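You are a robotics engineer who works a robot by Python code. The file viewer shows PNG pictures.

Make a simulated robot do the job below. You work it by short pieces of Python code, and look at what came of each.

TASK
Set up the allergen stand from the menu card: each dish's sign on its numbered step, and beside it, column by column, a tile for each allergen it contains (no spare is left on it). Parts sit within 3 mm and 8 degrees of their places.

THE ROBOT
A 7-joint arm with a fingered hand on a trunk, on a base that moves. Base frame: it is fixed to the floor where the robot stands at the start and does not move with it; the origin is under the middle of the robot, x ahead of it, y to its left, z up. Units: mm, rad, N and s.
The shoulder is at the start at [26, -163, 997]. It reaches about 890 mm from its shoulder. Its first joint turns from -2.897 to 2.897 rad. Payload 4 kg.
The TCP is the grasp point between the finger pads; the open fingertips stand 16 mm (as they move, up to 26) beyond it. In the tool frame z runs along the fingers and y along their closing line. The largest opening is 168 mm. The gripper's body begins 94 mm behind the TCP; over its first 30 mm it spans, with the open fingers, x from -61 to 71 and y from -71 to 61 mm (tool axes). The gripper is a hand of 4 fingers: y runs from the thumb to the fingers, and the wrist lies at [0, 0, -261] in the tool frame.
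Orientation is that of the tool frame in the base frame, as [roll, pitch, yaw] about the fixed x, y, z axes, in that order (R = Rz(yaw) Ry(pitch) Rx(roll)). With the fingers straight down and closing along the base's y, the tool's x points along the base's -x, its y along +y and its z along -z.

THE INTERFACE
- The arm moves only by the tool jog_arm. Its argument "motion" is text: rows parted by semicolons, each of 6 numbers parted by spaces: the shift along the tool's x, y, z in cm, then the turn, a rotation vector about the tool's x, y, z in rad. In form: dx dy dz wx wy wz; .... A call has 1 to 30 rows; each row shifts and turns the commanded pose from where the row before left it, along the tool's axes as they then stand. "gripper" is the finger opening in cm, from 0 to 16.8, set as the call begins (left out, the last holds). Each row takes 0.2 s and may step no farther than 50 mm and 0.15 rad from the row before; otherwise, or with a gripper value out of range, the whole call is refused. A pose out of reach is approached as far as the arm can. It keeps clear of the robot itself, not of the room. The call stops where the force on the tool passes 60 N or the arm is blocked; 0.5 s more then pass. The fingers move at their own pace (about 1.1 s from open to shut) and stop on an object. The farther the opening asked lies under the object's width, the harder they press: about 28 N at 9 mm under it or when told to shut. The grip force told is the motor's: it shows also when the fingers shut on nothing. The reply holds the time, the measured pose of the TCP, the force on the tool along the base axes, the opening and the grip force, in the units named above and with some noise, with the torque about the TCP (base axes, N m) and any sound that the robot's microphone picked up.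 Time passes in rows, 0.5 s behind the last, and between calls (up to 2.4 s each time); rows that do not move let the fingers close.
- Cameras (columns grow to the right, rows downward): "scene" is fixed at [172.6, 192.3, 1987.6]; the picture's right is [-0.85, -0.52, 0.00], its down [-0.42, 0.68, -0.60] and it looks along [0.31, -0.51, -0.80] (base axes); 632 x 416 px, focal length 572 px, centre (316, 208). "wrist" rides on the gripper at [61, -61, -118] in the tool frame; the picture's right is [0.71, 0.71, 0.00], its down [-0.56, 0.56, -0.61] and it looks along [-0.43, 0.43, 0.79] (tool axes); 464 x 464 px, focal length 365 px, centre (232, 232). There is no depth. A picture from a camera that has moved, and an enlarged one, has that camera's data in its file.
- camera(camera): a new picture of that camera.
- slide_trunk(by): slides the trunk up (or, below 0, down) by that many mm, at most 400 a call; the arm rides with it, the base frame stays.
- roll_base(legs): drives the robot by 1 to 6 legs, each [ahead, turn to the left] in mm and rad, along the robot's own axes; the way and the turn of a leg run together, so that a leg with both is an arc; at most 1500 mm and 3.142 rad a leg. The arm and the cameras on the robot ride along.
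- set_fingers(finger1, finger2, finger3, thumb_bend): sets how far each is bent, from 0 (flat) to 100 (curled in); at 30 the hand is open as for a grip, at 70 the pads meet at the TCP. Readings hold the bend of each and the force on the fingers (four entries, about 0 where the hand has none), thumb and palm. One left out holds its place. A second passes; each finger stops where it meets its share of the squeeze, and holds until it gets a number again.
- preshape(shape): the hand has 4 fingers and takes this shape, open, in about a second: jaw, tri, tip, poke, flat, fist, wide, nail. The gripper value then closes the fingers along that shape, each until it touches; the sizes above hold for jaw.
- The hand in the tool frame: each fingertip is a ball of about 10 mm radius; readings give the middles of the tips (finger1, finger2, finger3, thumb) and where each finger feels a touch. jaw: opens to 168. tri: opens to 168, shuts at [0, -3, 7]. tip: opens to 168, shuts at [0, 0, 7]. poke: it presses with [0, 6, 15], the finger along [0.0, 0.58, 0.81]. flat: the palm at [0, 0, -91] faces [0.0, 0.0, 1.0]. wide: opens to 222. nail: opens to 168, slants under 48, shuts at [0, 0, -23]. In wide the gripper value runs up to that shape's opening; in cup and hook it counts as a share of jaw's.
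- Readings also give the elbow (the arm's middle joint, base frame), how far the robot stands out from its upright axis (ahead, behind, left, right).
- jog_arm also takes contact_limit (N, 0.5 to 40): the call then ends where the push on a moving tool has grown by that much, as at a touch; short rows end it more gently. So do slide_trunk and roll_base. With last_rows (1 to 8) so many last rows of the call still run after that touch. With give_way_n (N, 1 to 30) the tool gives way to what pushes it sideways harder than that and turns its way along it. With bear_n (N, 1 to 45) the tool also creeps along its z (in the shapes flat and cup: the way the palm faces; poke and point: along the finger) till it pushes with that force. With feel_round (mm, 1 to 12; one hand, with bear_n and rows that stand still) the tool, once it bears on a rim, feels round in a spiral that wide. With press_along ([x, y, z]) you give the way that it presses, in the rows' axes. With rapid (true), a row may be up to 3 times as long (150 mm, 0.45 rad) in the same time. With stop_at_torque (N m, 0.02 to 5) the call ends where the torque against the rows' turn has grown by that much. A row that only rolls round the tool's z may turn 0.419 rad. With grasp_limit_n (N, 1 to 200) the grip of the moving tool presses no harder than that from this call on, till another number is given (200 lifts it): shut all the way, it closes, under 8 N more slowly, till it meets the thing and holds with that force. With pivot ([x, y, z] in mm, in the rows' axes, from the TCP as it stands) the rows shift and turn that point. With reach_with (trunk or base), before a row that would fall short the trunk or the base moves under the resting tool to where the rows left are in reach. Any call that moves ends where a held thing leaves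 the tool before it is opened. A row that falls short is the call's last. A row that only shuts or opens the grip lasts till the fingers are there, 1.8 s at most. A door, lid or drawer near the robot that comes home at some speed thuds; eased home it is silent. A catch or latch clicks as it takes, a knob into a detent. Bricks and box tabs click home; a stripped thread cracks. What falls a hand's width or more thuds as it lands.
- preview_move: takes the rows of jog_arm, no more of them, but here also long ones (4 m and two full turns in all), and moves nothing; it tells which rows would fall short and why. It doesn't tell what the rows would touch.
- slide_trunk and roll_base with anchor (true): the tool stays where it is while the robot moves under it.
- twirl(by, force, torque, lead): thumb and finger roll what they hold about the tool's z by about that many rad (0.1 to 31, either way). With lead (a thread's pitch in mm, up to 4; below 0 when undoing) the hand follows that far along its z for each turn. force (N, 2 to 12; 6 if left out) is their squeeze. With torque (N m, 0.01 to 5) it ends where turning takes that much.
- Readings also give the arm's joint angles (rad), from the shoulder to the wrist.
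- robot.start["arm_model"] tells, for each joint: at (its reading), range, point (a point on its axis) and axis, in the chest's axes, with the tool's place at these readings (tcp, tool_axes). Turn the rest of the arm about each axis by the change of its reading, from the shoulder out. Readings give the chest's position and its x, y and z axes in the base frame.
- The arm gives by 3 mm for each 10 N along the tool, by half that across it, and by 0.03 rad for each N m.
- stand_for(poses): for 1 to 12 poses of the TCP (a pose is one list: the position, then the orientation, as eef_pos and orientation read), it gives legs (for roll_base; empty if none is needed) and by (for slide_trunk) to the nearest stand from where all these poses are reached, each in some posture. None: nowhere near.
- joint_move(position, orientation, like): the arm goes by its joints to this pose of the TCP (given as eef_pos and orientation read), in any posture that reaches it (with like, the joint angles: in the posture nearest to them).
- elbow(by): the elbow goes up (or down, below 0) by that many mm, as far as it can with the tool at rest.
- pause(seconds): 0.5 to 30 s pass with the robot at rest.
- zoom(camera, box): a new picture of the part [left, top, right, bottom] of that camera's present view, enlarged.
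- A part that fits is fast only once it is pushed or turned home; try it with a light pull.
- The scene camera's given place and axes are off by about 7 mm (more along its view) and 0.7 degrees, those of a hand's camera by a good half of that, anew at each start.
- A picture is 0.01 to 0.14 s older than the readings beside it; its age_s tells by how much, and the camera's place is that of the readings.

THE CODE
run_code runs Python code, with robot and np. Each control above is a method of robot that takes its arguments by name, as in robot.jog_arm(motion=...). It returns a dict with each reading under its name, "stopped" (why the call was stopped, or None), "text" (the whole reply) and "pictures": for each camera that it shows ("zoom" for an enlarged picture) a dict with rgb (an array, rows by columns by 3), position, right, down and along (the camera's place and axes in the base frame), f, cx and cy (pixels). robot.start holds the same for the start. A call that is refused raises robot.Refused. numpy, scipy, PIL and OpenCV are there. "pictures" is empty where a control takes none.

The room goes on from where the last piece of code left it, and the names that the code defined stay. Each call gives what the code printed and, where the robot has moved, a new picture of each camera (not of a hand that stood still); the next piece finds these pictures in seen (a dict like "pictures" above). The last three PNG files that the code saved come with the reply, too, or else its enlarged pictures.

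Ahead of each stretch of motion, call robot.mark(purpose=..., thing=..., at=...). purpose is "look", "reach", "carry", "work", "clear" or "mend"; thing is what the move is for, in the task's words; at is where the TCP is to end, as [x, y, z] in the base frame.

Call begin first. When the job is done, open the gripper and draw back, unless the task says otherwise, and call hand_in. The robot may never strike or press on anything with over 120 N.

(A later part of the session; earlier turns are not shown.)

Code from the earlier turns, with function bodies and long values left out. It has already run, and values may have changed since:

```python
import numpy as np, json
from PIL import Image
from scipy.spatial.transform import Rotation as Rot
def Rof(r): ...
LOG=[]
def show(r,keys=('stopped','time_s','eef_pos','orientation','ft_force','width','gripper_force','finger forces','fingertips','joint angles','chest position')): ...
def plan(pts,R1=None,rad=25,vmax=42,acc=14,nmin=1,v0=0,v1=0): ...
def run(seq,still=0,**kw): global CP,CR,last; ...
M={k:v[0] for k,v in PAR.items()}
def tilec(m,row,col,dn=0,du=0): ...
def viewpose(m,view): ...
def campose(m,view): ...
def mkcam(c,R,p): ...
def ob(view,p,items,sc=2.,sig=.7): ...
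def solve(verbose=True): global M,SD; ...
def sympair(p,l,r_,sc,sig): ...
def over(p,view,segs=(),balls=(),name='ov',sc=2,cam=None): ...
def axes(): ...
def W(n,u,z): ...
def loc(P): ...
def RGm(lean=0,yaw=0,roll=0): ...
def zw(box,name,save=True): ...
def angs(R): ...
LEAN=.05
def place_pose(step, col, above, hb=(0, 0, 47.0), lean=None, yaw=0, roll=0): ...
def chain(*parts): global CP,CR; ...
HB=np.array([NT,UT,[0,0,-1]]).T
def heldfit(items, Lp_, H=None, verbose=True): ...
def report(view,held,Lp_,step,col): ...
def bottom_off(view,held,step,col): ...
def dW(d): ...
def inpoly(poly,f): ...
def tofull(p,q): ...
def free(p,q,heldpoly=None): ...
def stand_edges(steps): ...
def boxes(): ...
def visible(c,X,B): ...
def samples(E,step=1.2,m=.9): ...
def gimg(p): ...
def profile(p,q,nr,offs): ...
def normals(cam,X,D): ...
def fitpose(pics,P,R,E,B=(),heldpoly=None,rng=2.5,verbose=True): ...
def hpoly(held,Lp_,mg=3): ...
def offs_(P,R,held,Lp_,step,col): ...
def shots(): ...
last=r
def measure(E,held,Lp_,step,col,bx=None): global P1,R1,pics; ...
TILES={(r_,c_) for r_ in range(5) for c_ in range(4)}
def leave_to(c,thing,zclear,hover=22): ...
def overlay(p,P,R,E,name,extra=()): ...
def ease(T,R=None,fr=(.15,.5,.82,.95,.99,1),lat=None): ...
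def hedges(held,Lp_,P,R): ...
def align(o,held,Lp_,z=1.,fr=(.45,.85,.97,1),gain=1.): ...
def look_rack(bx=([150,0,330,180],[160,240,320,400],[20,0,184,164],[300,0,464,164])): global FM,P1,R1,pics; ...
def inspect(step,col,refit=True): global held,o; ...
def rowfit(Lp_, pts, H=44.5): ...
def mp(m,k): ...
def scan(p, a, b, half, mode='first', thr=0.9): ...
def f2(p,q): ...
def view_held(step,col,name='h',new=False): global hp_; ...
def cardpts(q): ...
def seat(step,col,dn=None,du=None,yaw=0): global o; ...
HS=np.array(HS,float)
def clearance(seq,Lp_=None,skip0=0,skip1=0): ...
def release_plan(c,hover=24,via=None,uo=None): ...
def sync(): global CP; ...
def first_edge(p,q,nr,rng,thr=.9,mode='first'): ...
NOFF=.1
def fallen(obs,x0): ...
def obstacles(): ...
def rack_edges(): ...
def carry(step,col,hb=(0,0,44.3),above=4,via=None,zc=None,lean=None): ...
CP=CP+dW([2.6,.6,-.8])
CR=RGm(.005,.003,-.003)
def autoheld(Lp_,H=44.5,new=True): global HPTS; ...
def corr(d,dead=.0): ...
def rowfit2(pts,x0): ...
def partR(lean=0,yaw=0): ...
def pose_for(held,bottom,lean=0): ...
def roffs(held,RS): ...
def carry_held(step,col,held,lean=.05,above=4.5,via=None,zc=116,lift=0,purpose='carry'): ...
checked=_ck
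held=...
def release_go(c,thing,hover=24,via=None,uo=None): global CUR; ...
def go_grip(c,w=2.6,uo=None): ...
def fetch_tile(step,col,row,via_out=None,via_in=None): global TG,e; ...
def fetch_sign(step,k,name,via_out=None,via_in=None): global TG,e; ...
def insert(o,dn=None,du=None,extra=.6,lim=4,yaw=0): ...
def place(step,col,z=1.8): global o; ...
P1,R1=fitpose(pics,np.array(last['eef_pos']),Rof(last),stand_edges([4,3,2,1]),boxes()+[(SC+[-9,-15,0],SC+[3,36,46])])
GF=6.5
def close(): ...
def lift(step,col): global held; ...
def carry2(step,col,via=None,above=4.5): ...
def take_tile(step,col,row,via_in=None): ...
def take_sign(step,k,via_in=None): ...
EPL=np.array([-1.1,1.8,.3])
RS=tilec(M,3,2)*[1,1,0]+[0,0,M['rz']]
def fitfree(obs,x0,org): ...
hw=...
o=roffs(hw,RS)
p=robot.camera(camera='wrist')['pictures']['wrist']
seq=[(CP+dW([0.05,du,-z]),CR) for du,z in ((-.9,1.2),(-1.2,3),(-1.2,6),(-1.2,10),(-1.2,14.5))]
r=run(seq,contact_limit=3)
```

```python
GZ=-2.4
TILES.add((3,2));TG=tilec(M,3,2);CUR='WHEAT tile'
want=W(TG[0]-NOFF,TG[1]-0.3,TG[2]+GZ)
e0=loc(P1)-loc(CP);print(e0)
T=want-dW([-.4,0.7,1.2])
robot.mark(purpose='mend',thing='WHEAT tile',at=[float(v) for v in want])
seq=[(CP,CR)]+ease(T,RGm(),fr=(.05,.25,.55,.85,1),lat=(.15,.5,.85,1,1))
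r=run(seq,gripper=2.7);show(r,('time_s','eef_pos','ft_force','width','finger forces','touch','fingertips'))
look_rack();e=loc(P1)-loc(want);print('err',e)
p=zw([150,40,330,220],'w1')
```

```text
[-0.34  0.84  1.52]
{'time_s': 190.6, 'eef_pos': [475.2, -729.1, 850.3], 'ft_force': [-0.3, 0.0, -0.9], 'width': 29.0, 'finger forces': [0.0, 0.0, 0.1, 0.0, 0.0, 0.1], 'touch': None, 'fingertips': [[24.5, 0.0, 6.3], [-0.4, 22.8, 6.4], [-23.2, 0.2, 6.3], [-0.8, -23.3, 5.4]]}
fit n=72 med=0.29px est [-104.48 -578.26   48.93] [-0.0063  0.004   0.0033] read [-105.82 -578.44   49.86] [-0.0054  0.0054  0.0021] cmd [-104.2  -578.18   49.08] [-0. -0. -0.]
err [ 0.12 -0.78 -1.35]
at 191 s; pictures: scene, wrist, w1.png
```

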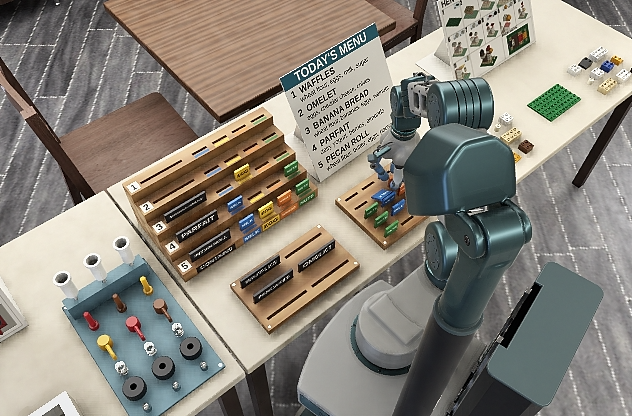

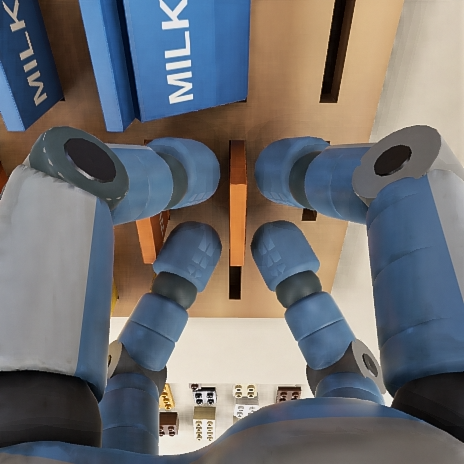

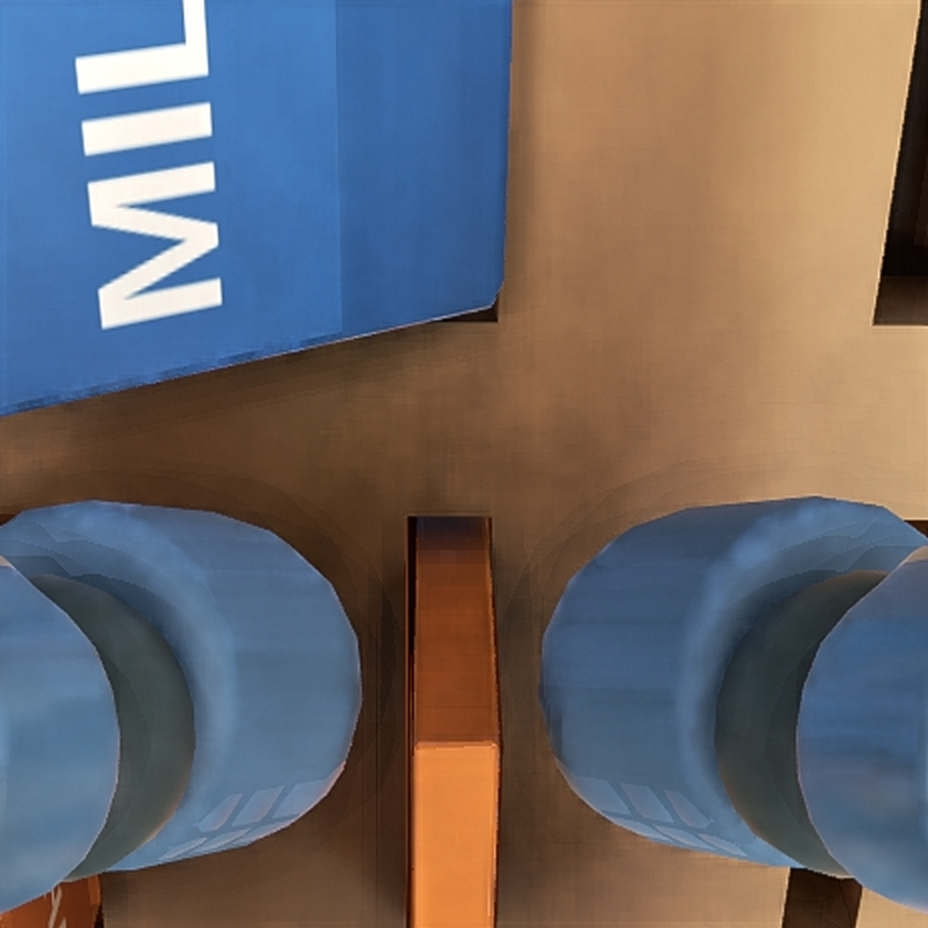

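```python
GW=1.7
def close():
    r=run([],still=1,gripper=GW,grasp_limit_n=GF)
    ff=np.array(r['finger forces'])[[0,1,2,4]]
    print('grip',r['time_s'],r['width'],r['gripper_force'],ff.tolist(),r.get('touch'),r['fingertips'],r['ft_force']);return ff.min()>1.0 and 12<r['width']<19.5
print(np.round(HS,1)[:40])
print(close())
```

```text
[[  21.    0.    6.   11.]
 [  30.    0.   -6.   12.]
 [  38.    0.  -18.   11.]
 [  47.    0.  -30.   11.]
 [  57.    0.  -43.   14.]
 [  54.    0.  -60.   12.]
 [  50.    0.  -78.   12.]
 [  43.    0. -105.   19.]
 [  40.    0. -125.   19.]
 [   0.   21.    6.   11.]
 [   0.   30.   -6.   12.]
 [   0.   38.  -18.   11.]
 [   0.   47.  -30.   11.]
 [   0.   57.  -43.   14.]
 [   0.   54.  -60.   12.]
 [   0.   50.  -78.   12.]
 [   0.   43. -105.   19.]
 [   0.   40. -125.   19.]
 [ -21.    0.    6.   11.]
 [ -30.    0.   -6.   12.]
 [ -38.    0.  -18.   11.]
 [ -47.    0.  -30.   11.]
 [ -57.    0.  -43.   14.]
 [ -54.    0.  -60.   12.]
 [ -50.    0.  -78.   12.]
 [ -43.    0. -105.   19.]
 [ -40.    0. -125.   19.]
 [   0.  -21.    6.   11.]
 [   0.  -30.   -6.   12.]
 [   0.  -38.  -18.   11.]
 [   0.  -47.  -30.   11.]
 [   0.  -57.  -43.   14.]
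 [   0.  -54.  -60.   12.]
 [   0.  -50.  -78.   12.]
 [   0.  -43. -105.   19.]
 [   0.  -40. -125.   19.]
 [   0.    0. -115.   45.]
 [   0.    0. -160.   45.]
 [   0.    0. -200.   48.]
 [   0.    0. -255.   60.]]
grip 191.5 16.1 0.1 [0.0, 0.0, 0.0, 0.1] None [[17.4, 0.6, 6.1], [-0.2, 17.8, 7.1], [-19.2, -0.5, 6.5], [-0.2, -18.5, 6.7]] [0.3, 0.9, -0.6]
False
at 192 s; pictures: scene, wrist
```

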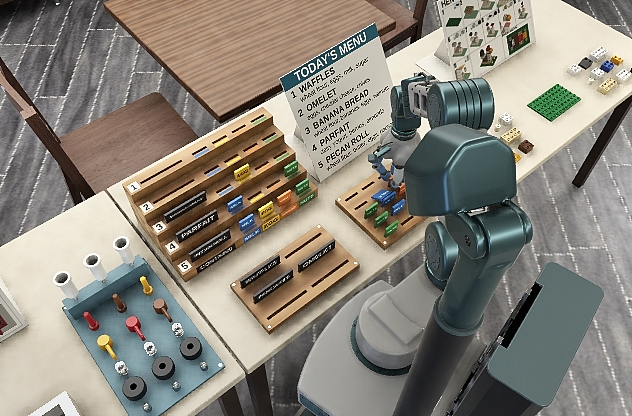

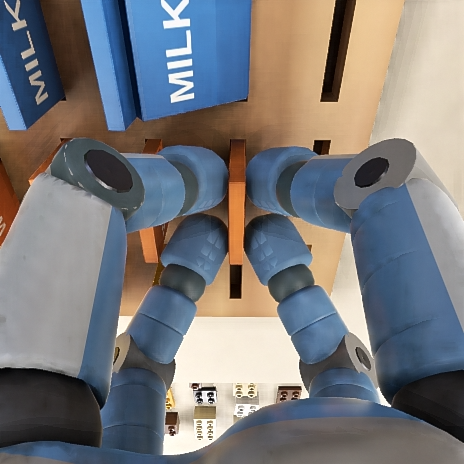

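```python
for i,(P,R,r) in enumerate(LOG):
    ff=np.array(r['finger forces'])[[0,1,2,4]]
    if ff.max()>.4:
        tp=np.array(r['fingertips']);rad=np.linalg.norm(tp[:,:2],axis=1)
        tz=[None if t is None else t[2] for t in (r.get('touch') or [])]
        print(i,r['time_s'],np.round(loc(P),0),'w',r['width'],'gf',r['gripper_force'],ff.tolist(),'rad',np.round(rad,1).tolist(),'mean',round(rad.mean(),1),tz)
zw([180,110,300,290],'w1')
```

```text
3 18.4 [-203. -271.   56.] w 11.5 gf 11.8 [9.2, 10.6, 10.4, 10.3] rad [15.2, 14.7, 12.3, 12.9] mean 13.8 [6.4, 5.6, 6.4, 6.2]
4 21.7 [ 16. -89.  90.] w 12.0 gf 12.0 [11.1, 11.7, 12.3, 11.2] rad [14.8, 14.7, 12.3, 12.9] mean 13.7 [5.0, 6.5, 6.4, 5.7]
5 22.9 [ 17. -93.  83.] w 11.6 gf 12.7 [11.1, 12.0, 12.7, 11.3] rad [14.8, 14.7, 12.3, 12.9] mean 13.7 [4.9, 6.1, 6.1, 6.0]
6 23.6 [ 16. -92.  83.] w 11.6 gf 11.5 [11.1, 12.4, 13.0, 11.2] rad [14.8, 14.7, 12.3, 12.9] mean 13.7 [4.6, 5.2, 6.0, 6.1]
7 24.9 [ 17. -92.  83.] w 10.6 gf 12.2 [10.9, 12.2, 13.0, 11.0] rad [14.8, 14.7, 12.3, 12.9] mean 13.7 [5.4, 6.4, 6.2, 6.2]
8 26.4 [ 17. -92.  69.] w 10.6 gf 12.3 [11.0, 12.9, 13.5, 11.0] rad [14.8, 14.7, 12.7, 12.9] mean 13.8 [4.8, 5.6, 6.5, 6.1]
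11 33.7 [ -69. -520.   55.] w 13.7 gf 12.1 [11.0, 9.1, 10.5, 9.6] rad [14.3, 14.5, 13.0, 14.5] mean 14.1 [6.1, 6.0, 5.7, 4.9]
12 37.3 [  17. -197.   87.] w 13.8 gf 12.0 [11.6, 10.7, 12.1, 10.3] rad [14.3, 14.3, 13.0, 14.5] mean 14.0 [5.5, 4.6, 6.3, 5.9]
13 38.3 [  17. -195.   84.] w 13.8 gf 12.2 [11.6, 10.7, 12.1, 10.1] rad [14.3, 14.3, 13.0, 14.5] mean 14.0 [6.3, 5.7, 6.9, 4.8]
14 39.8 [  17. -195.   69.] w 13.3 gf 12.2 [11.1, 10.2, 12.3, 9.2] rad [14.3, 14.3, 13.0, 14.5] mean 14.0 [6.3, 5.2, 6.4, 5.2]
17 50.4 [  17. -253.   87.] w 10.9 gf 12.2 [14.8, 5.6, 5.4, 17.5] rad [14.7, 12.0, 11.5, 12.3] mean 12.6 [5.2, 5.1, 4.4, 6.4]
18 51.7 [  16. -249.   85.] w 10.7 gf 12.1 [15.7, 5.3, 5.5, 17.8] rad [14.2, 12.0, 11.5, 12.3] mean 12.5 [6.1, 4.9, 5.3, 5.5]
19 53.5 [  17. -249.   70.] w 11.6 gf 12.3 [17.1, 4.6, 4.1, 20.4] rad [14.2, 12.1, 11.5, 12.3] mean 12.5 [5.1, 5.3, 3.8, 5.6]
23 60.7 [ -68. -577.   53.] w 13.6 gf 7.7 [6.3, 5.7, 5.7, 6.3] rad [14.1, 13.6, 14.7, 14.4] mean 14.2 [6.6, 5.8, 6.0, 6.4]
24 63.9 [  17. -309.   86.] w 13.9 gf 7.8 [7.0, 6.0, 6.2, 6.8] rad [14.1, 13.6, 14.7, 14.4] mean 14.2 [6.6, 6.2, 5.9, 6.0]
25 65.5 [  17. -309.   67.] w 13.8 gf 7.9 [7.4, 6.3, 6.1, 7.4] rad [14.1, 13.6, 14.7, 14.4] mean 14.2 [5.6, 5.6, 5.4, 6.1]
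28 73.2 [  17. -368.   85.] w 13.3 gf 8.3 [6.6, 6.6, 6.5, 6.8] rad [15.5, 14.8, 12.5, 12.3] mean 13.8 [5.7, 6.0, 5.8, 6.0]
29 75.1 [  17. -368.   67.] w 13.4 gf 7.8 [7.5, 6.9, 6.9, 7.5] rad [15.5, 14.8, 12.5, 12.3] mean 13.8 [6.5, 5.8, 5.7, 6.4]
32 84.5 [ 62. -89. 111.] w 11.5 gf 7.5 [10.3, 6.5, 6.6, 10.2] rad [13.8, 14.7, 14.4, 13.8] mean 14.2 [7.3, 5.2, 5.6, 6.0]
33 85.6 [ 64. -87. 110.] w 11.0 gf 7.8 [10.0, 6.7, 6.6, 10.2] rad [13.8, 14.7, 14.4, 13.8] mean 14.2 [7.6, 6.0, 5.9, 6.0]
34 87.2 [ 64. -87.  96.] w 10.9 gf 8.1 [11.4, 6.4, 6.9, 10.2] rad [12.5, 14.7, 14.4, 13.8] mean 13.9 [7.4, 6.1, 6.1, 5.9]
41 99.3 [-105. -462.   53.] w 12.4 gf 9.9 [7.8, 8.6, 8.9, 7.4] rad [13.9, 13.9, 14.0, 13.3] mean 13.8 [5.5, 5.9, 5.9, 5.6]
42 102.2 [  61. -369.  112.] w 12.7 gf 9.4 [8.8, 9.7, 10.0, 8.5] rad [13.9, 13.9, 12.7, 13.6] mean 13.5 [6.1, 5.7, 5.8, 4.8]
43 102.8 [  61. -370.  110.] w 12.8 gf 9.9 [9.4, 9.5, 10.2, 8.6] rad [13.9, 13.9, 12.7, 13.6] mean 13.5 [5.9, 6.3, 5.7, 5.3]
44 104.1 [  61. -370.   97.] w 13.2 gf 9.9 [10.0, 10.7, 11.3, 8.5] rad [13.9, 13.9, 12.7, 13.6] mean 13.5 [5.6, 6.0, 6.0, 4.6]
45 107.9 [-213. -521.   77.] w 18.3 gf 0.0 [0.8, 0.8, 0.9, 0.4] rad [16.8, 15.8, 16.5, 16.9] mean 16.5 [6.8, 7.4, 4.7, 3.5]
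46 109.0 [-212. -519.   52.] w 26.2 gf 0.1 [4.9, 0.0, 0.4, 0.4] rad [23.3, 22.8, 22.0, 21.6] mean 22.4 [13.3, None, 6.6, 5.3]
47 110.8 [-212. -519.   52.] w 21.7 gf 10.1 [6.7, 6.2, 6.2, 4.6] rad [22.1, 16.8, 15.5, 17.0] mean 17.9 [5.7, 6.1, 4.6, 3.4]
48 115.0 [  61. -194.  113.] w 22.1 gf 7.0 [6.8, 4.1, 2.4, 6.8] rad [20.1, 16.2, 13.6, 17.0] mean 16.7 [5.9, 5.7, 5.1, 5.6]
49 118.9 [ -68. -520.   69.] w 21.3 gf 6.2 [7.0, 3.9, 1.8, 7.1] rad [20.1, 16.2, 13.6, 17.0] mean 16.7 [5.2, 4.6, 4.6, 4.9]
50 120.1 [ -66. -520.   66.] w 21.3 gf 6.8 [7.0, 3.8, 2.0, 7.2] rad [20.1, 16.2, 13.6, 17.0] mean 16.7 [4.5, 5.1, 5.1, 5.0]
51 121.6 [ -67. -520.   52.] w 22.2 gf 6.8 [7.1, 4.4, 2.0, 7.2] rad [20.1, 16.2, 13.6, 17.0] mean 16.7 [4.7, 5.2, 4.8, 5.3]
54 126.3 [ -61. -501.   66.] w 12.7 gf 7.9 [6.4, 5.7, 7.1, 5.9] rad [14.8, 14.9, 15.4, 14.4] mean 14.9 [7.2, 8.3, 13.9, 5.2]
55 127.8 [ -60. -501.   76.] w 12.7 gf 8.4 [6.6, 6.6, 6.8, 6.2] rad [14.8, 14.9, 13.4, 14.4] mean 14.4 [6.2, 6.5, 5.7, 5.0]
56 130.7 [  61. -366.  116.] w 12.5 gf 8.6 [6.9, 7.4, 7.8, 6.4] rad [14.8, 14.9, 13.4, 14.4] mean 14.4 [5.9, 6.8, 5.9, 4.8]
57 131.4 [  61. -368.  114.] w 12.5 gf 8.4 [6.9, 7.5, 7.8, 6.6] rad [14.8, 14.9, 13.4, 14.4] mean 14.4 [5.6, 6.6, 5.9, 4.9]
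58 132.8 [  61. -367.  101.] w 12.5 gf 7.3 [6.8, 7.5, 7.9, 6.6] rad [14.8, 14.9, 13.4, 14.4] mean 14.4 [5.8, 7.0, 6.4, 4.3]
61 138.8 [ -67. -521.   53.] w 13.5 gf 9.1 [6.3, 8.6, 8.7, 6.3] rad [14.6, 13.6, 13.7, 15.5] mean 14.4 [6.8, 7.1, 6.5, 4.7]
62 142.5 [  61. -196.  113.] w 13.4 gf 9.1 [6.4, 9.1, 9.1, 6.5] rad [14.6, 13.6, 13.7, 14.1] mean 14.0 [5.0, 5.8, 6.4, 5.1]
63 143.7 [  62. -198.  111.] w 13.3 gf 8.9 [6.5, 9.8, 10.1, 6.2] rad [14.6, 13.6, 13.7, 14.1] mean 14.0 [5.0, 6.3, 6.7, 4.8]
64 145.2 [  61. -198.   97.] w 13.3 gf 8.7 [6.5, 11.1, 9.9, 6.4] rad [14.6, 13.6, 13.7, 14.1] mean 14.0 [6.7, 7.2, 6.1, 5.3]
67 150.6 [-104. -274.   53.] w 12.0 gf 9.0 [7.8, 7.3, 8.1, 7.4] rad [14.6, 15.0, 12.5, 12.4] mean 13.6 [6.3, 5.5, 5.9, 6.7]
68 154.1 [107. -91. 144.] w 12.0 gf 9.3 [9.1, 8.3, 8.9, 8.7] rad [14.6, 15.0, 12.5, 12.4] mean 13.6 [6.3, 5.8, 5.5, 5.9]
69 154.7 [106. -90. 141.] w 12.0 gf 8.9 [9.1, 8.3, 8.9, 8.8] rad [14.6, 15.0, 12.5, 12.4] mean 13.6 [4.8, 6.5, 6.3, 5.8]
70 156.3 [106. -90. 127.] w 11.5 gf 8.4 [9.1, 9.0, 8.6, 8.7] rad [14.6, 15.0, 12.5, 12.4] mean 13.6 [5.9, 5.9, 6.0, 5.9]
73 163.7 [-104. -637.   53.] w 12.8 gf 8.7 [7.1, 6.4, 5.9, 7.4] rad [14.0, 13.5, 15.6, 14.7] mean 14.5 [6.9, 4.7, 5.7, 5.9]
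74 168.0 [ 107. -254.  142.] w 13.5 gf 9.2 [10.8, 12.8, 10.3, 10.4] rad [13.0, 9.4, 11.4, 13.4] mean 11.8 [5.3, 10.8, 10.8, 6.2]
75 169.0 [ 107. -254.  148.] w 13.7 gf 9.0 [10.9, 9.5, 8.0, 10.2] rad [13.0, 9.4, 11.4, 14.6] mean 12.1 [5.4, 11.4, 10.2, 5.5]
78 172.2 [ 103. -244.  138.] w 12.1 gf 10.8 [6.1, 10.5, 10.1, 6.7] rad [13.1, 14.3, 14.7, 11.4] mean 13.4 [4.6, 6.1, 6.0, 5.2]
79 173.8 [ 106. -254.  141.] w 12.2 gf 11.0 [5.7, 13.1, 13.2, 6.0] rad [12.2, 14.3, 14.7, 10.8] mean 13.0 [4.0, 5.8, 5.6, 5.0]
80 174.9 [ 107. -256.  139.] w 12.5 gf 11.3 [5.2, 13.5, 13.5, 5.4] rad [12.2, 11.9, 13.6, 10.8] mean 12.1 [4.7, 5.6, 5.7, 5.2]
81 176.5 [ 107. -255.  125.] w 11.3 gf 11.0 [4.4, 14.1, 13.6, 5.4] rad [12.2, 11.9, 14.8, 10.8] mean 12.4 [4.2, 6.2, 6.1, 4.9]
84 183.1 [-104. -577.   54.] w 11.0 gf 6.5 [3.7, 3.1, 2.3, 4.6] rad [15.5, 16.2, 15.2, 13.0] mean 15.0 [6.7, 6.3, 6.1, 6.6]
85 183.4 [-104. -577.   54.] w 11.9 gf 6.1 [6.3, 5.3, 4.3, 7.0] rad [15.0, 15.1, 13.7, 13.3] mean 14.3 [5.6, 5.9, 5.3, 5.1]
86 185.0 [-104. -577.  109.] w 11.7 gf 6.3 [7.0, 2.9, 0.0, 8.8] rad [15.0, 11.1, 10.6, 13.3] mean 12.5 [6.2, 8.1, None, 5.4]
87 186.7 [-104. -576.   76.] w 11.8 gf 6.1 [8.1, 2.0, 0.0, 9.4] rad [15.0, 11.8, 10.8, 13.3] mean 12.7 [6.2, 8.7, None, 6.4]
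88 188.3 [-104. -577.   61.] w 12.1 gf 6.8 [8.7, 1.6, 0.0, 10.1] rad [15.0, 12.1, 10.1, 13.3] mean 12.6 [5.6, 9.4, None, 5.6]
at 192 s; pictures: w1.png
```

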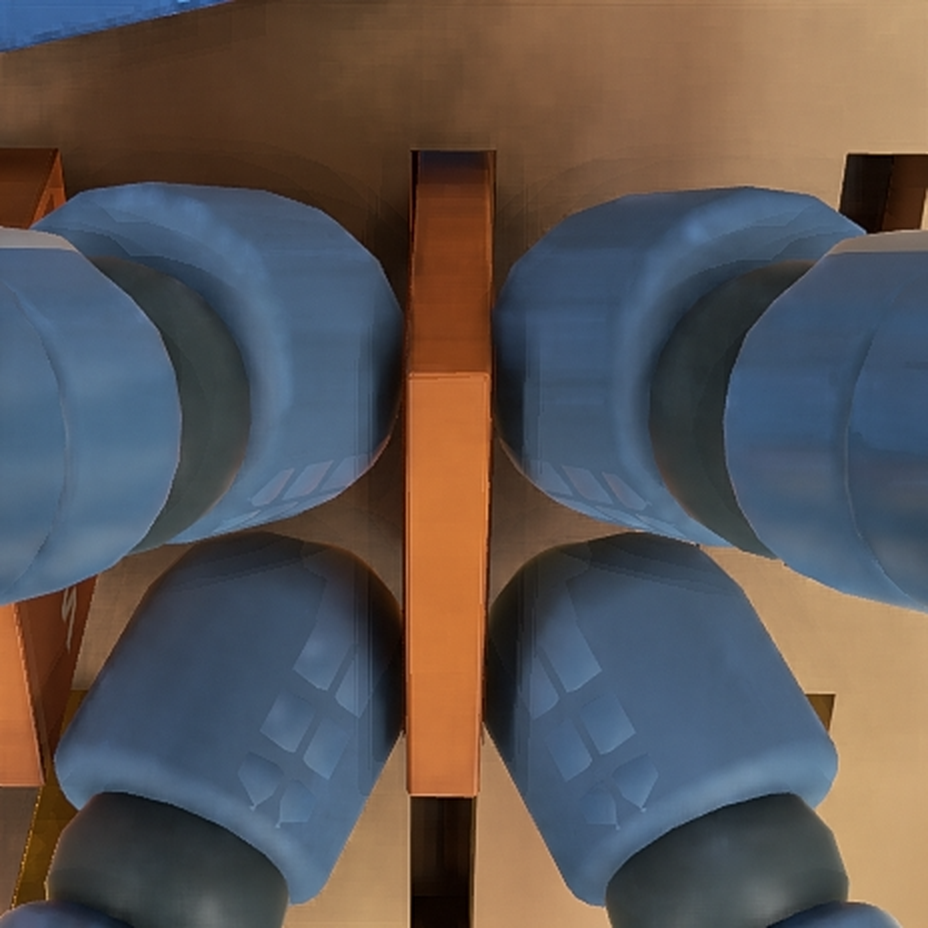

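```python
prev=None
for i,(P,R,r) in enumerate(LOG):
    d=loc(r['eef_pos'])-loc(P)
    mv=np.zeros(3) if prev is None else loc(P)-loc(prev)
    prev=P
    if loc(P)[0]<-20: print(i,r['time_s'],np.round(loc(P),1),'mv',np.round(mv,0),'read-cmd',np.round(d,1),'rot',np.round(Rot.from_matrix(Rof(r)@R.T).as_rotvec(),3),'F',r['ft_force'],'chest z',r['chest position'][2])
```

```text
0 5.4 [-425.6  -30.   215.6] mv [0. 0. 0.] read-cmd [ 0.4  0.2 -2.7] rot [-0.001  0.003  0.   ] F [0.4, -1.0, 0.2] chest z 1076.6
1 15.9 [-205.4 -271.6   78.8] mv [ 220. -242. -137.] read-cmd [-2.3 -0.4 -2.3] rot [-0.001  0.007  0.003] F [-0.8, 0.2, -0.8] chest z 1078.4
2 16.9 [-203.2 -271.4   56.4] mv [  2.   0. -22.] read-cmd [-2.3 -0.5 -1.4] rot [-0.002 -0.     0.002] F [-0.9, 0.6, 0.2] chest z 1075.5
3 18.4 [-203.2 -271.4   56.4] mv [0. 0. 0.] read-cmd [-2.4 -0.6 -1.5] rot [-0.002 -0.     0.002] F [0.4, 0.7, -0.1] chest z 1075.5
9 30.7 [ -66.5 -520.    76.9] mv [ -83. -428.    8.] read-cmd [-0.2  0.4 -2.2] rot [ 0.002 -0.     0.004] F [0.3, 0.0, -0.7] chest z 1074.9
10 32.2 [ -69.4 -520.3   55.3] mv [ -3.  -0. -22.] read-cmd [-0.9 -0.2 -1.3] rot [ 0.    -0.001  0.004] F [-1.0, 0.3, -0.1] chest z 1076.3
11 33.7 [ -69.4 -520.3   55.3] mv [0. 0. 0.] read-cmd [-0.4 -0.1 -1.6] rot [ 0.    -0.001  0.004] F [0.2, -0.1, 0.0] chest z 1076.3
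15 44.2 [ -68.5 -635.5   77.2] mv [ -86. -441.    8.] read-cmd [-3.8  0.8 -3.2] rot [-0.002  0.006  0.001] F [0.3, 0.1, 0.1] chest z 1067.2
16 45.6 [ -66.8 -634.8   57. ] mv [  2.   1. -20.] read-cmd [-0.8  0.2 -1. ] rot [-0.004  0.005  0.001] F [0.1, -0.1, 0.2] chest z 1067.1
20 57.3 [ -67.8 -577.2   76.3] mv [ -85. -329.    7.] read-cmd [-2.3  1.1 -3.2] rot [ 0.001 -0.002  0.002] F [-0.1, 0.0, -0.1] chest z 1065.8
21 58.6 [ -67.2 -577.    55. ] mv [  1.   0. -21.] read-cmd [-1.3 -0.1  1.5] rot [-0.001 -0.001  0.002] F [0.3, -0.8, -0.3] chest z 1065.8
22 59.3 [ -67.6 -577.    53.4] mv [-0.  0. -2.] read-cmd [-2.5 -0.1  0.8] rot [-0.004 -0.002  0.   ] F [-1.1, 0.1, 0.1] chest z 1065.8
23 60.7 [ -67.6 -577.    53.4] mv [0. 0. 0.] read-cmd [-2.5 -0.1  0.6] rot [-0.002 -0.001  0.   ] F [1.2, -0.5, 0.3] chest z 1065.8
26 68.4 [ -67.4 -462.3   77.1] mv [ -85. -153.   10.] read-cmd [-2.2  1.8 -3. ] rot [0.003 0.002 0.004] F [0.1, -0.4, -0.6] chest z 1066.2
27 69.6 [ -67.4 -462.3   54.2] mv [  0.   0. -23.] read-cmd [-3.3 -0.2 -0.7] rot [0.001 0.002 0.004] F [0.2, 1.3, 0.8] chest z 1067.0
30 78.8 [-204.1 -143.6   76.9] mv [-221.  224.   10.] read-cmd [-2.6  0.1  2.9] rot [ 0.001  0.006 -0.002] F [1.1, -0.7, -0.1] chest z 1067.3
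31 80.1 [-203.7 -143.8   49.4] mv [  0.  -0. -28.] read-cmd [-0.5  1.7  0.9] rot [ 0.001  0.006 -0.002] F [0.4, 0.1, 0.5] chest z 1067.5
35 91.6 [-103.3 -520.4   77.2] mv [-168. -433.  -19.] read-cmd [-2.6  0.7  1.4] rot [0.003 0.    0.004] F [0.9, -0.7, -0.3] chest z 1064.9
36 92.7 [-103.2 -520.9   50.5] mv [  0.  -0. -27.] read-cmd [-1.9  0.5 -0.5] rot [0.003 0.002 0.004] F [-0.2, 0.1, 0.8] chest z 1064.9
38 96.3 [-104.6 -462.1   76.6] mv [-167. -266.  -36.] read-cmd [ 1.8  2.1 -1.1] rot [-0.003 -0.002  0.004] F [-0.4, -0.6, -0.7] chest z 1074.8
39 97.4 [-105.6 -462.7   54.8] mv [ -1.  -1. -22.] read-cmd [2.  0.5 0. ] rot [-0.003 -0.002  0.004] F [1.0, 0.1, -0.8] chest z 1074.7
40 98.1 [-104.6 -462.1   52.8] mv [ 1.  1. -2.] read-cmd [ 1.5 -0.4  0.1] rot [ 0.002 -0.001  0.003] F [0.1, -0.4, -0.2] chest z 1074.8
41 99.3 [-104.6 -462.1   52.8] mv [0. 0. 0.] read-cmd [ 1.3 -0.3  0. ] rot [ 0.002 -0.001  0.003] F [0.0, -1.2, -0.5] chest z 1074.7
45 107.9 [-212.7 -520.6   76.9] mv [-274. -150.  -20.] read-cmd [-2.4 -0.7 -1. ] rot [-0.001 -0.    -0.001] F [0.6, 0.5, -0.1] chest z 1073.5
46 109.0 [-212.  -519.    52.2] mv [  1.   2. -25.] read-cmd [-0.5  2.6  2.5] rot [-0.002 -0.002 -0.001] F [2.4, -1.6, 4.5] chest z 1073.6
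47 110.8 [-212.  -519.    52.2] mv [0. 0. 0.] read-cmd [-4.1  0.7  1.1] rot [-0.001 -0.    -0.003] F [1.7, -0.8, 0.0] chest z 1073.5
49 118.9 [ -68.2 -519.6   68.7] mv [-129. -325.  -44.] read-cmd [-2.5  2.3  1.1] rot [-0.     0.006 -0.002] F [0.5, 0.3, -0.8] chest z 1072.1
50 120.1 [ -66.3 -520.    65.8] mv [ 2. -0. -3.] read-cmd [-1.6  1.1  1.3] rot [0.003 0.006 0.   ] F [0.0, -0.3, -0.2] chest z 1072.1
51 121.6 [ -66.6 -520.    51.6] mv [ -0.   0. -14.] read-cmd [-2.4 -0.4  0.2] rot [0.003 0.006 0.   ] F [0.3, -0.4, 0.2] chest z 1072.1
52 124.1 [ -61.3 -502.2   66.2] mv [ 5. 18. 15.] read-cmd [-0.7  0.5 -0.8] rot [ 0.002  0.006 -0.004] F [-0.1, 0.5, -0.7] chest z 1072.1
53 124.8 [ -61.1 -501.1   66.3] mv [0. 1. 0.] read-cmd [-2.6  0.4  1. ] rot [ 0.005  0.004 -0.   ] F [-0.1, 0.0, -0.2] chest z 1072.1
54 126.3 [ -61.1 -501.1   66.3] mv [0. 0. 0.] read-cmd [-2.9 -0.2  0.8] rot [ 0.005  0.004 -0.003] F [-0.1, -0.8, 0.4] chest z 1072.1
55 127.8 [ -60.1 -501.1   76.3] mv [ 1.  0. 10.] read-cmd [-1.3  1.9  0.4] rot [ 0.005  0.004 -0.001] F [-0.1, -0.2, -0.2] chest z 1072.1
59 136.2 [ -67.1 -520.7   76.4] mv [-128. -153.  -24.] read-cmd [-2.5  3.1 -1.2] rot [ 0.002  0.004 -0.005] F [0.5, 0.2, 0.5] chest z 1072.7
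60 137.4 [ -66.7 -521.2   53.3] mv [  0.  -1. -23.] read-cmd [-1.1  1.7 -0.9] rot [ 0.002  0.004 -0.005] F [0.1, 0.6, -0.2] chest z 1072.7
61 138.8 [ -66.7 -521.2   53.3] mv [0. 0. 0.] read-cmd [-1.3  1.4 -0.8] rot [ 0.002  0.004 -0.005] F [-0.7, -1.2, -0.8] chest z 1072.7
65 148.3 [-104.2 -273.1   76.4] mv [-165.  -76.  -21.] read-cmd [-2.2  1.9 -0.5] rot [ 0.005  0.003 -0.007] F [-0.3, -0.3, -0.3] chest z 1072.3
66 149.4 [-103.8 -274.1   52.8] mv [  0.  -1. -24.] read-cmd [-1.4  2.3  0.6] rot [ 0.004  0.005 -0.005] F [-1.3, 0.2, -0.2] chest z 1072.3
67 150.6 [-103.8 -274.1   52.8] mv [0. 0. 0.] read-cmd [-1.5  2.3  0.7] rot [ 0.005  0.003 -0.007] F [-0.7, -0.2, -0.2] chest z 1072.2
71 161.4 [-103.  -637.    76.9] mv [-209. -547.  -50.] read-cmd [-0.6  2.  -1.4] rot [ 0.003  0.002 -0.006] F [-0.2, -0.2, 1.2] chest z 1073.7
72 162.5 [-104.3 -637.2   52.7] mv [ -1.  -0. -24.] read-cmd [-0.9  3.1 -2.2] rot [ 0.002  0.004 -0.006] F [0.3, -1.3, 0.3] chest z 1073.7
73 163.7 [-104.3 -637.2   52.7] mv [0. 0. 0.] read-cmd [-0.7  3.1 -2.1] rot [ 0.002  0.004 -0.006] F [0.6, -0.4, -0.1] chest z 1073.7
82 180.8 [-103.8 -579.2   77. ] mv [-211. -324.  -48.] read-cmd [-2.2  0.  -2. ] rot [ 0.004  0.002 -0.007] F [-0.2, 0.4, -0.2] chest z 1072.2
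83 181.9 [-103.6 -577.2   54. ] mv [  0.   2. -23.] read-cmd [-1.4  1.2  0.4] rot [ 0.002  0.001 -0.002] F [0.2, 0.4, -0.2] chest z 1072.1
84 183.1 [-103.6 -577.2   54. ] mv [0. 0. 0.] read-cmd [-1.5  1.1  0.7] rot [ 0.002  0.001 -0.002] F [0.4, 0.5, -0.4] chest z 1072.1
85 183.4 [-103.6 -577.2   54. ] mv [0. 0. 0.] read-cmd [-1.4  1.2  0.5] rot [ 0.002  0.001 -0.002] F [0.3, 0.8, 0.5] chest z 1072.1
86 185.0 [-103.6 -577.2  109. ] mv [ 0.  0. 55.] read-cmd [-0.7  0.7 -0.1] rot [ 0.001  0.001 -0.002] F [0.3, 0.2, -0.6] chest z 1072.1
87 186.7 [-104.2 -575.9   75.8] mv [ -1.   1. -33.] read-cmd [-1.5  1.4  2.4] rot [ 0.001  0.002 -0.003] F [-0.1, -1.0, 0.0] chest z 1072.1
88 188.3 [-104.2 -577.1   61.3] mv [  0.  -1. -14.] read-cmd [-1.5  1.8  1.3] rot [ 0.001  0.002 -0.003] F [0.3, 1.0, 1.3] chest z 1072.2
89 190.6 [-104.2 -578.2   49.1] mv [ -0.  -1. -12.] read-cmd [-1.6 -0.3  0.8] rot [0.007 0.003 0.002] F [-0.3, 0.0, -0.9] chest z 1076.9
90 191.5 [-104.2 -578.2   49.1] mv [0. 0. 0.] read-cmd [-1.6 -0.3  1. ] rot [0.006 0.003 0.004] F [0.3, 0.9, -0.6] chest z 1076.9
at 192 s; pictures: none, as the robot has not moved
```

```python
GW=1.0
def lift(step,col):
    global held
    robot.mark(purpose='carry',thing=CUR,at=[float(v) for v in place_pose(step,col,-12,(0,0,41))[0]])
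    r=run([(CP+[0,0,z],CR) for z in (2.5,7,12,17,21)],contact_limit=3);print('lifted',{k:r.get(k) for k in('time_s','width','finger forces','ft_force','touch')})
    assert not r['stopped']
    held=autoheld(110 if col<0 else 40);t,Rp,H=held;x=np.r_[HB.T@t,Rot.from_matrix(HB.T@Rp).as_rotvec()]
    assert abs(x[3])<.06 and x[2]>-3 and abs(x[1])<5 and min(np.array(r['finger forces'])[[0,1,2,4]])>1.2,'grip'
ok=close();print(ok)
if ok:
    TILES.discard((3,2));lift(3,2)
```

```text
grip 192.4 15.2 6.5 [4.0, 4.8, 5.0, 3.8] [[9.6, -5.5, 6.6], [-5.0, 10.5, 6.3], [-9.7, 5.1, 6.4], [5.6, -10.2, 4.9]] [[15.2, -0.7, 5.9], [0.4, 14.7, 5.9], [-13.6, 0.1, 6.3], [0.8, -15.0, 6.4]] [0.4, 0.8, 0.1]
True
lifted {'time_s': 193.8, 'width': 15.1, 'finger forces': [4.1, 5.0, 5.2, 0.0, 3.9, 0.0], 'ft_force': [-0.7, -0.2, 0.1], 'touch': [[9.6, -4.5, 5.8], [-4.3, 9.7, 6.8], [-8.8, 5.2, 5.8], [5.4, -9.7, 5.8]]}
bottom x [444.0, 439.0, 436.0, 438.0, 435.0, 437.0, 434.0] rows [np.float64(133.1), np.float64(265.0), np.float64(181.8)] sides 2
held [-0.106, 0.745, 3.731, -0.015, -0.019, 0.016] res [-0.0, 0.0, -0.1, 0.0, -0.0, 0.0]
at 194 s; pictures: scene, wrist, 687_zoom.png, 688_zoom.png
```

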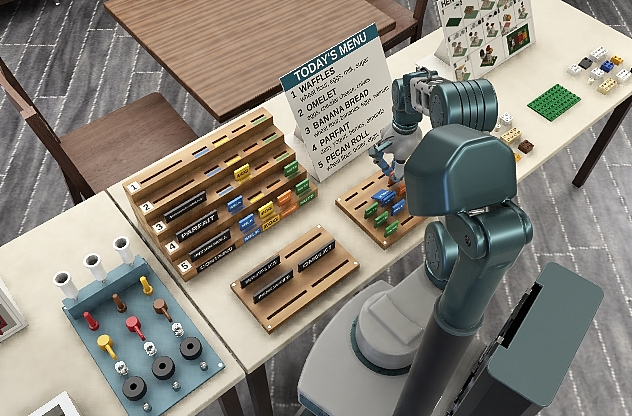

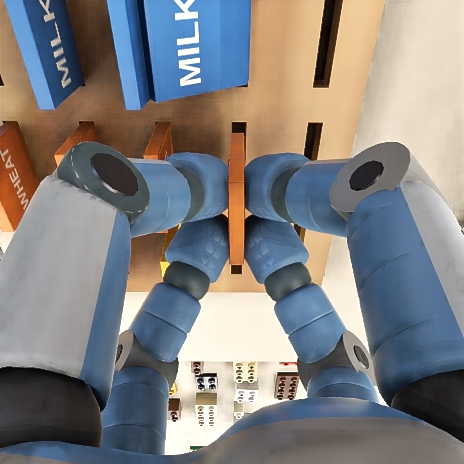

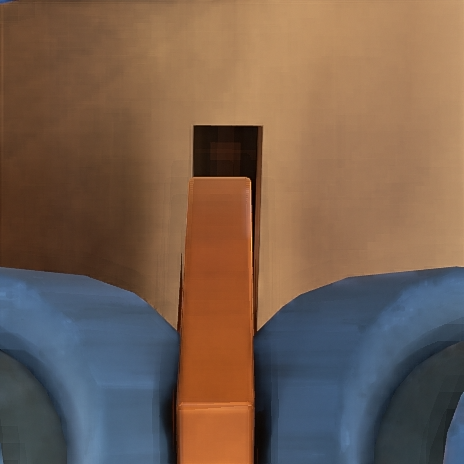

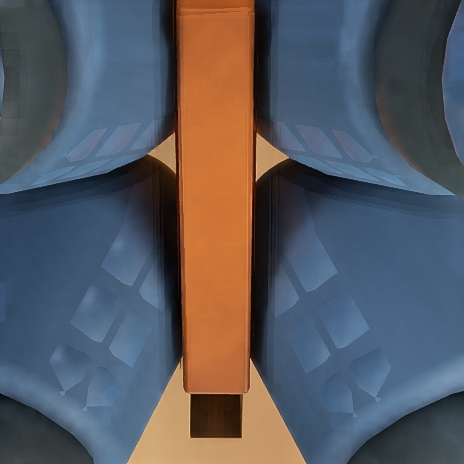

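```python
def carry2(step,col,via=None,above=4.5,zc=118):
    t,Rp,H=held;b=HB.T@(t+Rp@np.array([0,0,-H]));yw=Rot.from_matrix(HB.T@Rp).as_rotvec()[2]
    Ph,Rh=place_pose(step,col,above,(b[0],b[1],-b[2]),LEAN+.005,yaw=-yw*.8+.003);Ph=Ph-dW(EPL)
    z1=M['ZT']+zc;z2=max(z1,Ph[2]+26)
    pts=[np.r_[CP[:2],z1]]+(via or [])+[np.r_[Ph[:2],z2],Ph+[0,0,1.5]]
    seq=plan(pts,Rh,rad=[20]+[70]*len(via or [])+[24],vmax=40,acc=11)+[(Ph,Rh)]
    checked(seq,110 if col<0 else 40,22,8)
    r=run(seq);print(len(seq),{k:r.get(k) for k in('time_s','width','finger forces','ft_force','chest position')});assert not r['stopped']
    inspect(step,col);view_held(step,col)
print([ (i,round(float(np.linalg.norm(np.array(LOG[i][2]['fingertips'])[:,:2],axis=1).mean()),1)) for i in (59,65,71,82)])
carry2(3,2,via=[W(-10,-375,142)])
```

```text
[(59, 20.0), (65, 20.2), (71, 20.0), (82, 19.7)]
clear [('step3', np.float64(8.7)), ('step2', np.float64(12.4)), ('(4, 3)', np.float64(12.5))] card 49.2
15 {'time_s': 197.1, 'width': 14.8, 'finger forces': [4.3, 5.2, 5.3, 0.0, 4.2, 0.1], 'ft_force': [-0.5, -0.2, -0.5], 'chest position': [219.6, -289.5, 1074.2]}
bottom x [441.0, 445.0, 440.0, 439.0, 438.0, 441.0, 438.0, 438.0] rows [np.float64(133.5), np.float64(265.4), np.float64(182.2)] sides 3
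held [-0.081, 0.667, 3.912, -0.015, -0.023, 0.019] res [-0.0, 0.0, -0.1, 0.0, -0.7, 0.3, 0.5]
fit n=197 med=0.26px est [ 105.18 -311.54  140.23] [ 0.0509  0.0021 -0.0092] read [ 104.78 -312.35  139.56] [ 0.0499  0.0036 -0.0105] cmd [ 105.8  -312.25  139.92] [ 0.055   0.0003 -0.0095]
t 197.1 F [-0.5, -0.2, -0.5] offs [[0.31, -1.1, 4.4], [0.48, -1.1, 4.68], [0.65, -1.1, 4.97]]
at 197 s; pictures: scene, wrist, h.png
```

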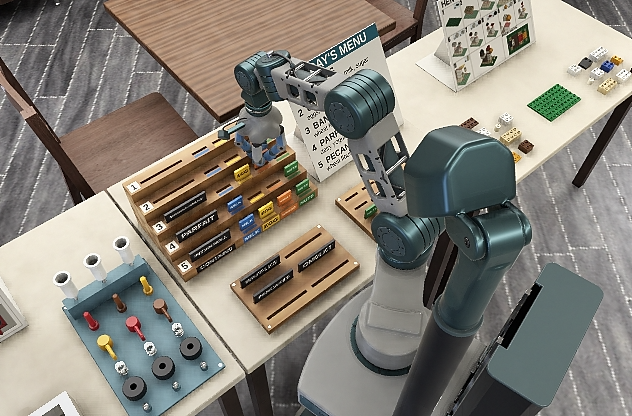

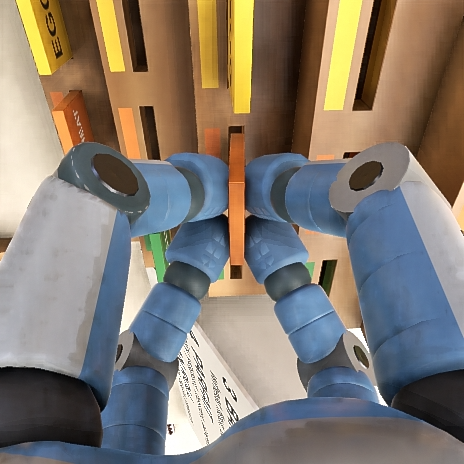

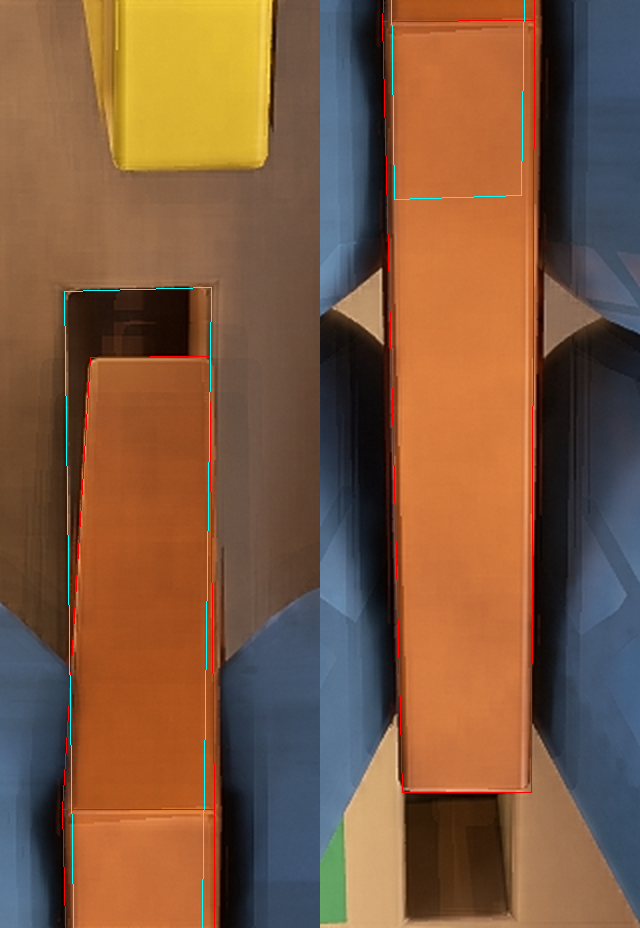

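```python
print(place(3,2)); print(last['finger forces'],last['touch'])
```

```text
bottom x [440.0, 440.0, 439.0, 438.0, 441.0, 437.0, 437.0] rows [np.float64(133.5), np.float64(265.3), np.float64(182.2)] sides 2
held [-0.048, 0.606, 3.812, -0.015, -0.02, 0.016] res [-0.0, 0.0, -0.1, 0.0, 0.1, -0.1]
fit n=191 med=0.30px est [ 105.28 -309.85  137.81] [ 0.0513  0.0015 -0.0179] read [ 104.89 -309.56  137.36] [ 0.0499  0.0019 -0.0195] cmd [ 105.44 -311.42  137.33] [ 0.055  0.    -0.018]
t 197.9 F [-0.7, 0.6, 0.0] offs [[0.58, 0.48, 1.87], [0.52, 0.48, 2.16], [0.47, 0.49, 2.45]]
est-cmd [-0.62  0.71  0.31] [-0.16  1.57  0.48]
{'time_s': 199.2, 'ft_force': [0.2, -1.1, 1.1], 'width': 15.0, 'finger forces': [4.6, 6.1, 6.1, 0.0, 4.4, 0.1]}
fit n=207 med=0.45px est [ 104.95 -310.85  123.88] [ 0.051   0.0011 -0.0177] read [ 104.8  -311.18  122.86] [ 0.0492  0.0026 -0.0205] cmd [ 105.1  -311.73  122.57] [ 0.055   0.0001 -0.0152]
t 199.2 F [0.2, -1.1, 1.1] offs [[0.23, -0.53, -12.06], [0.17, -0.53, -11.76], [0.12, -0.53, -11.47]]
est-cmd [-0.16  1.57  0.48] [-0.15  0.88  1.31]
True
[4.6, 6.1, 6.1, 0.0, 4.4, 0.1] [[8.8, -4.3, 6.3], [-4.8, 10.8, 5.8], [-9.2, 5.1, 5.0], [5.1, -10.7, 5.5]]
at 199 s; pictures: scene, wrist, h2.png, seat.png
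```

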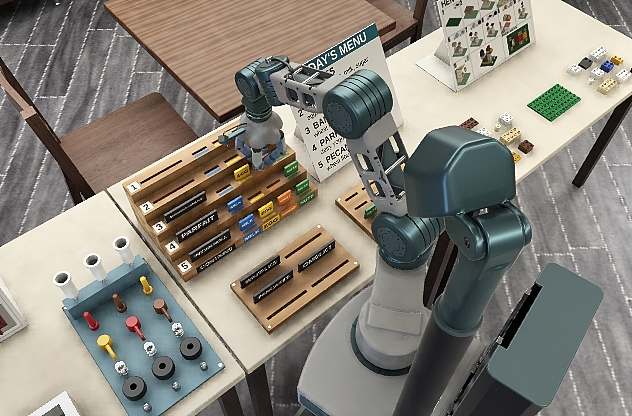

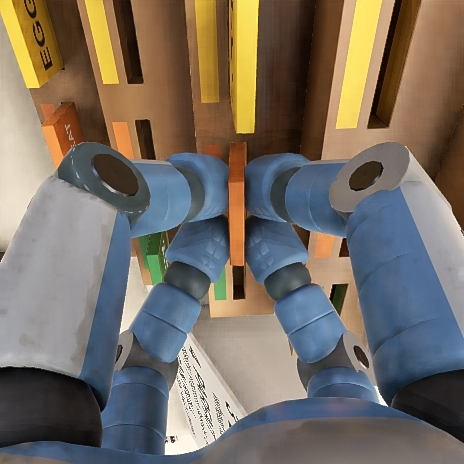

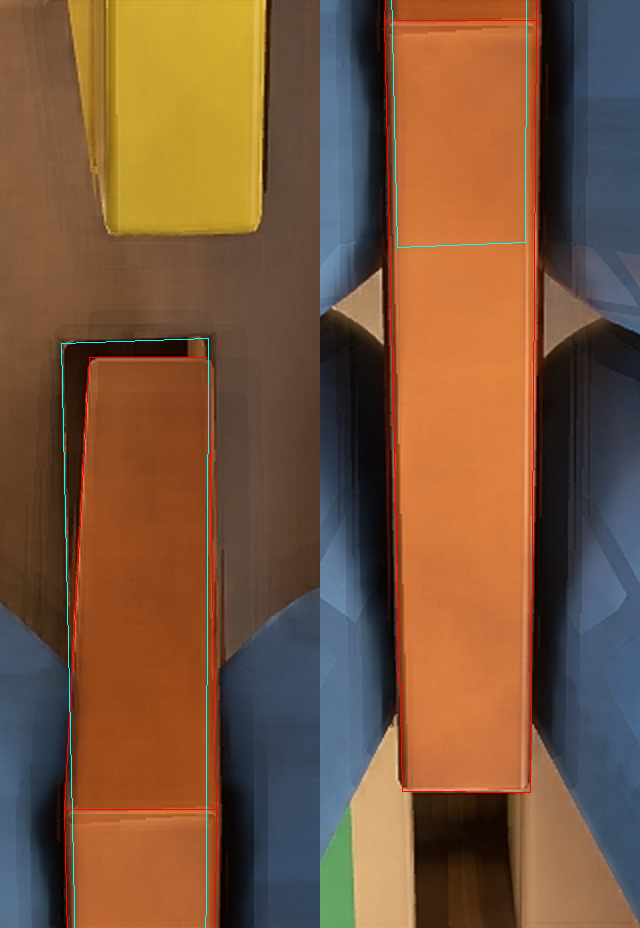

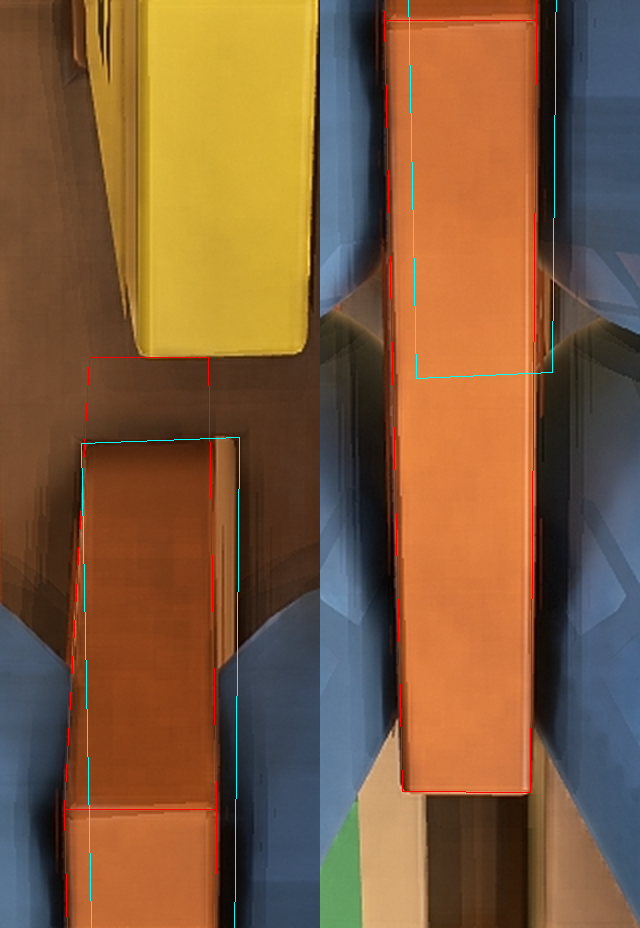

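```python
UOFF=-.3
fetch_tile(3,3,2,via_in=[W(-15,-380,146)])
```

```text
clear [('(3, 2)', np.float64(1.3)), ('step2', np.float64(13.6)), ('rack(2, 0)', np.float64(14.4))] card 45.8
Traceback (most recent call last):
  File "code99", line 3, in <module>
    fetch_tile(3,3,2,via_in=[W(-15,-380,146)])
    ~~~~~~~~~~^^^^^^^^^^^^^^^^^^^^^^^^^^^^^^^^
  File "code77", line 23, in fetch_tile
    release_go(TG,NAMES[rc]+' tile',via=via_out);look_rack()
    ~~~~~~~~~~^^^^^^^^^^^^^^^^^^^^^^^^^^^^^^^^^^
  File "code77", line 3, in release_go
    Pg,seq=release_plan(c,hover,via,uo);checked(seq,None,22,5)
                                        ~~~~~~~^^^^^^^^^^^^^^^
  File "code54", line 26, in checked
    assert clearance(seq,Lp_,s0,s1)>4
           ^^^^^^^^^^^^^^^^^^^^^^^^^^
AssertionError
at 199 s; pictures: none, as the robot has not moved
```

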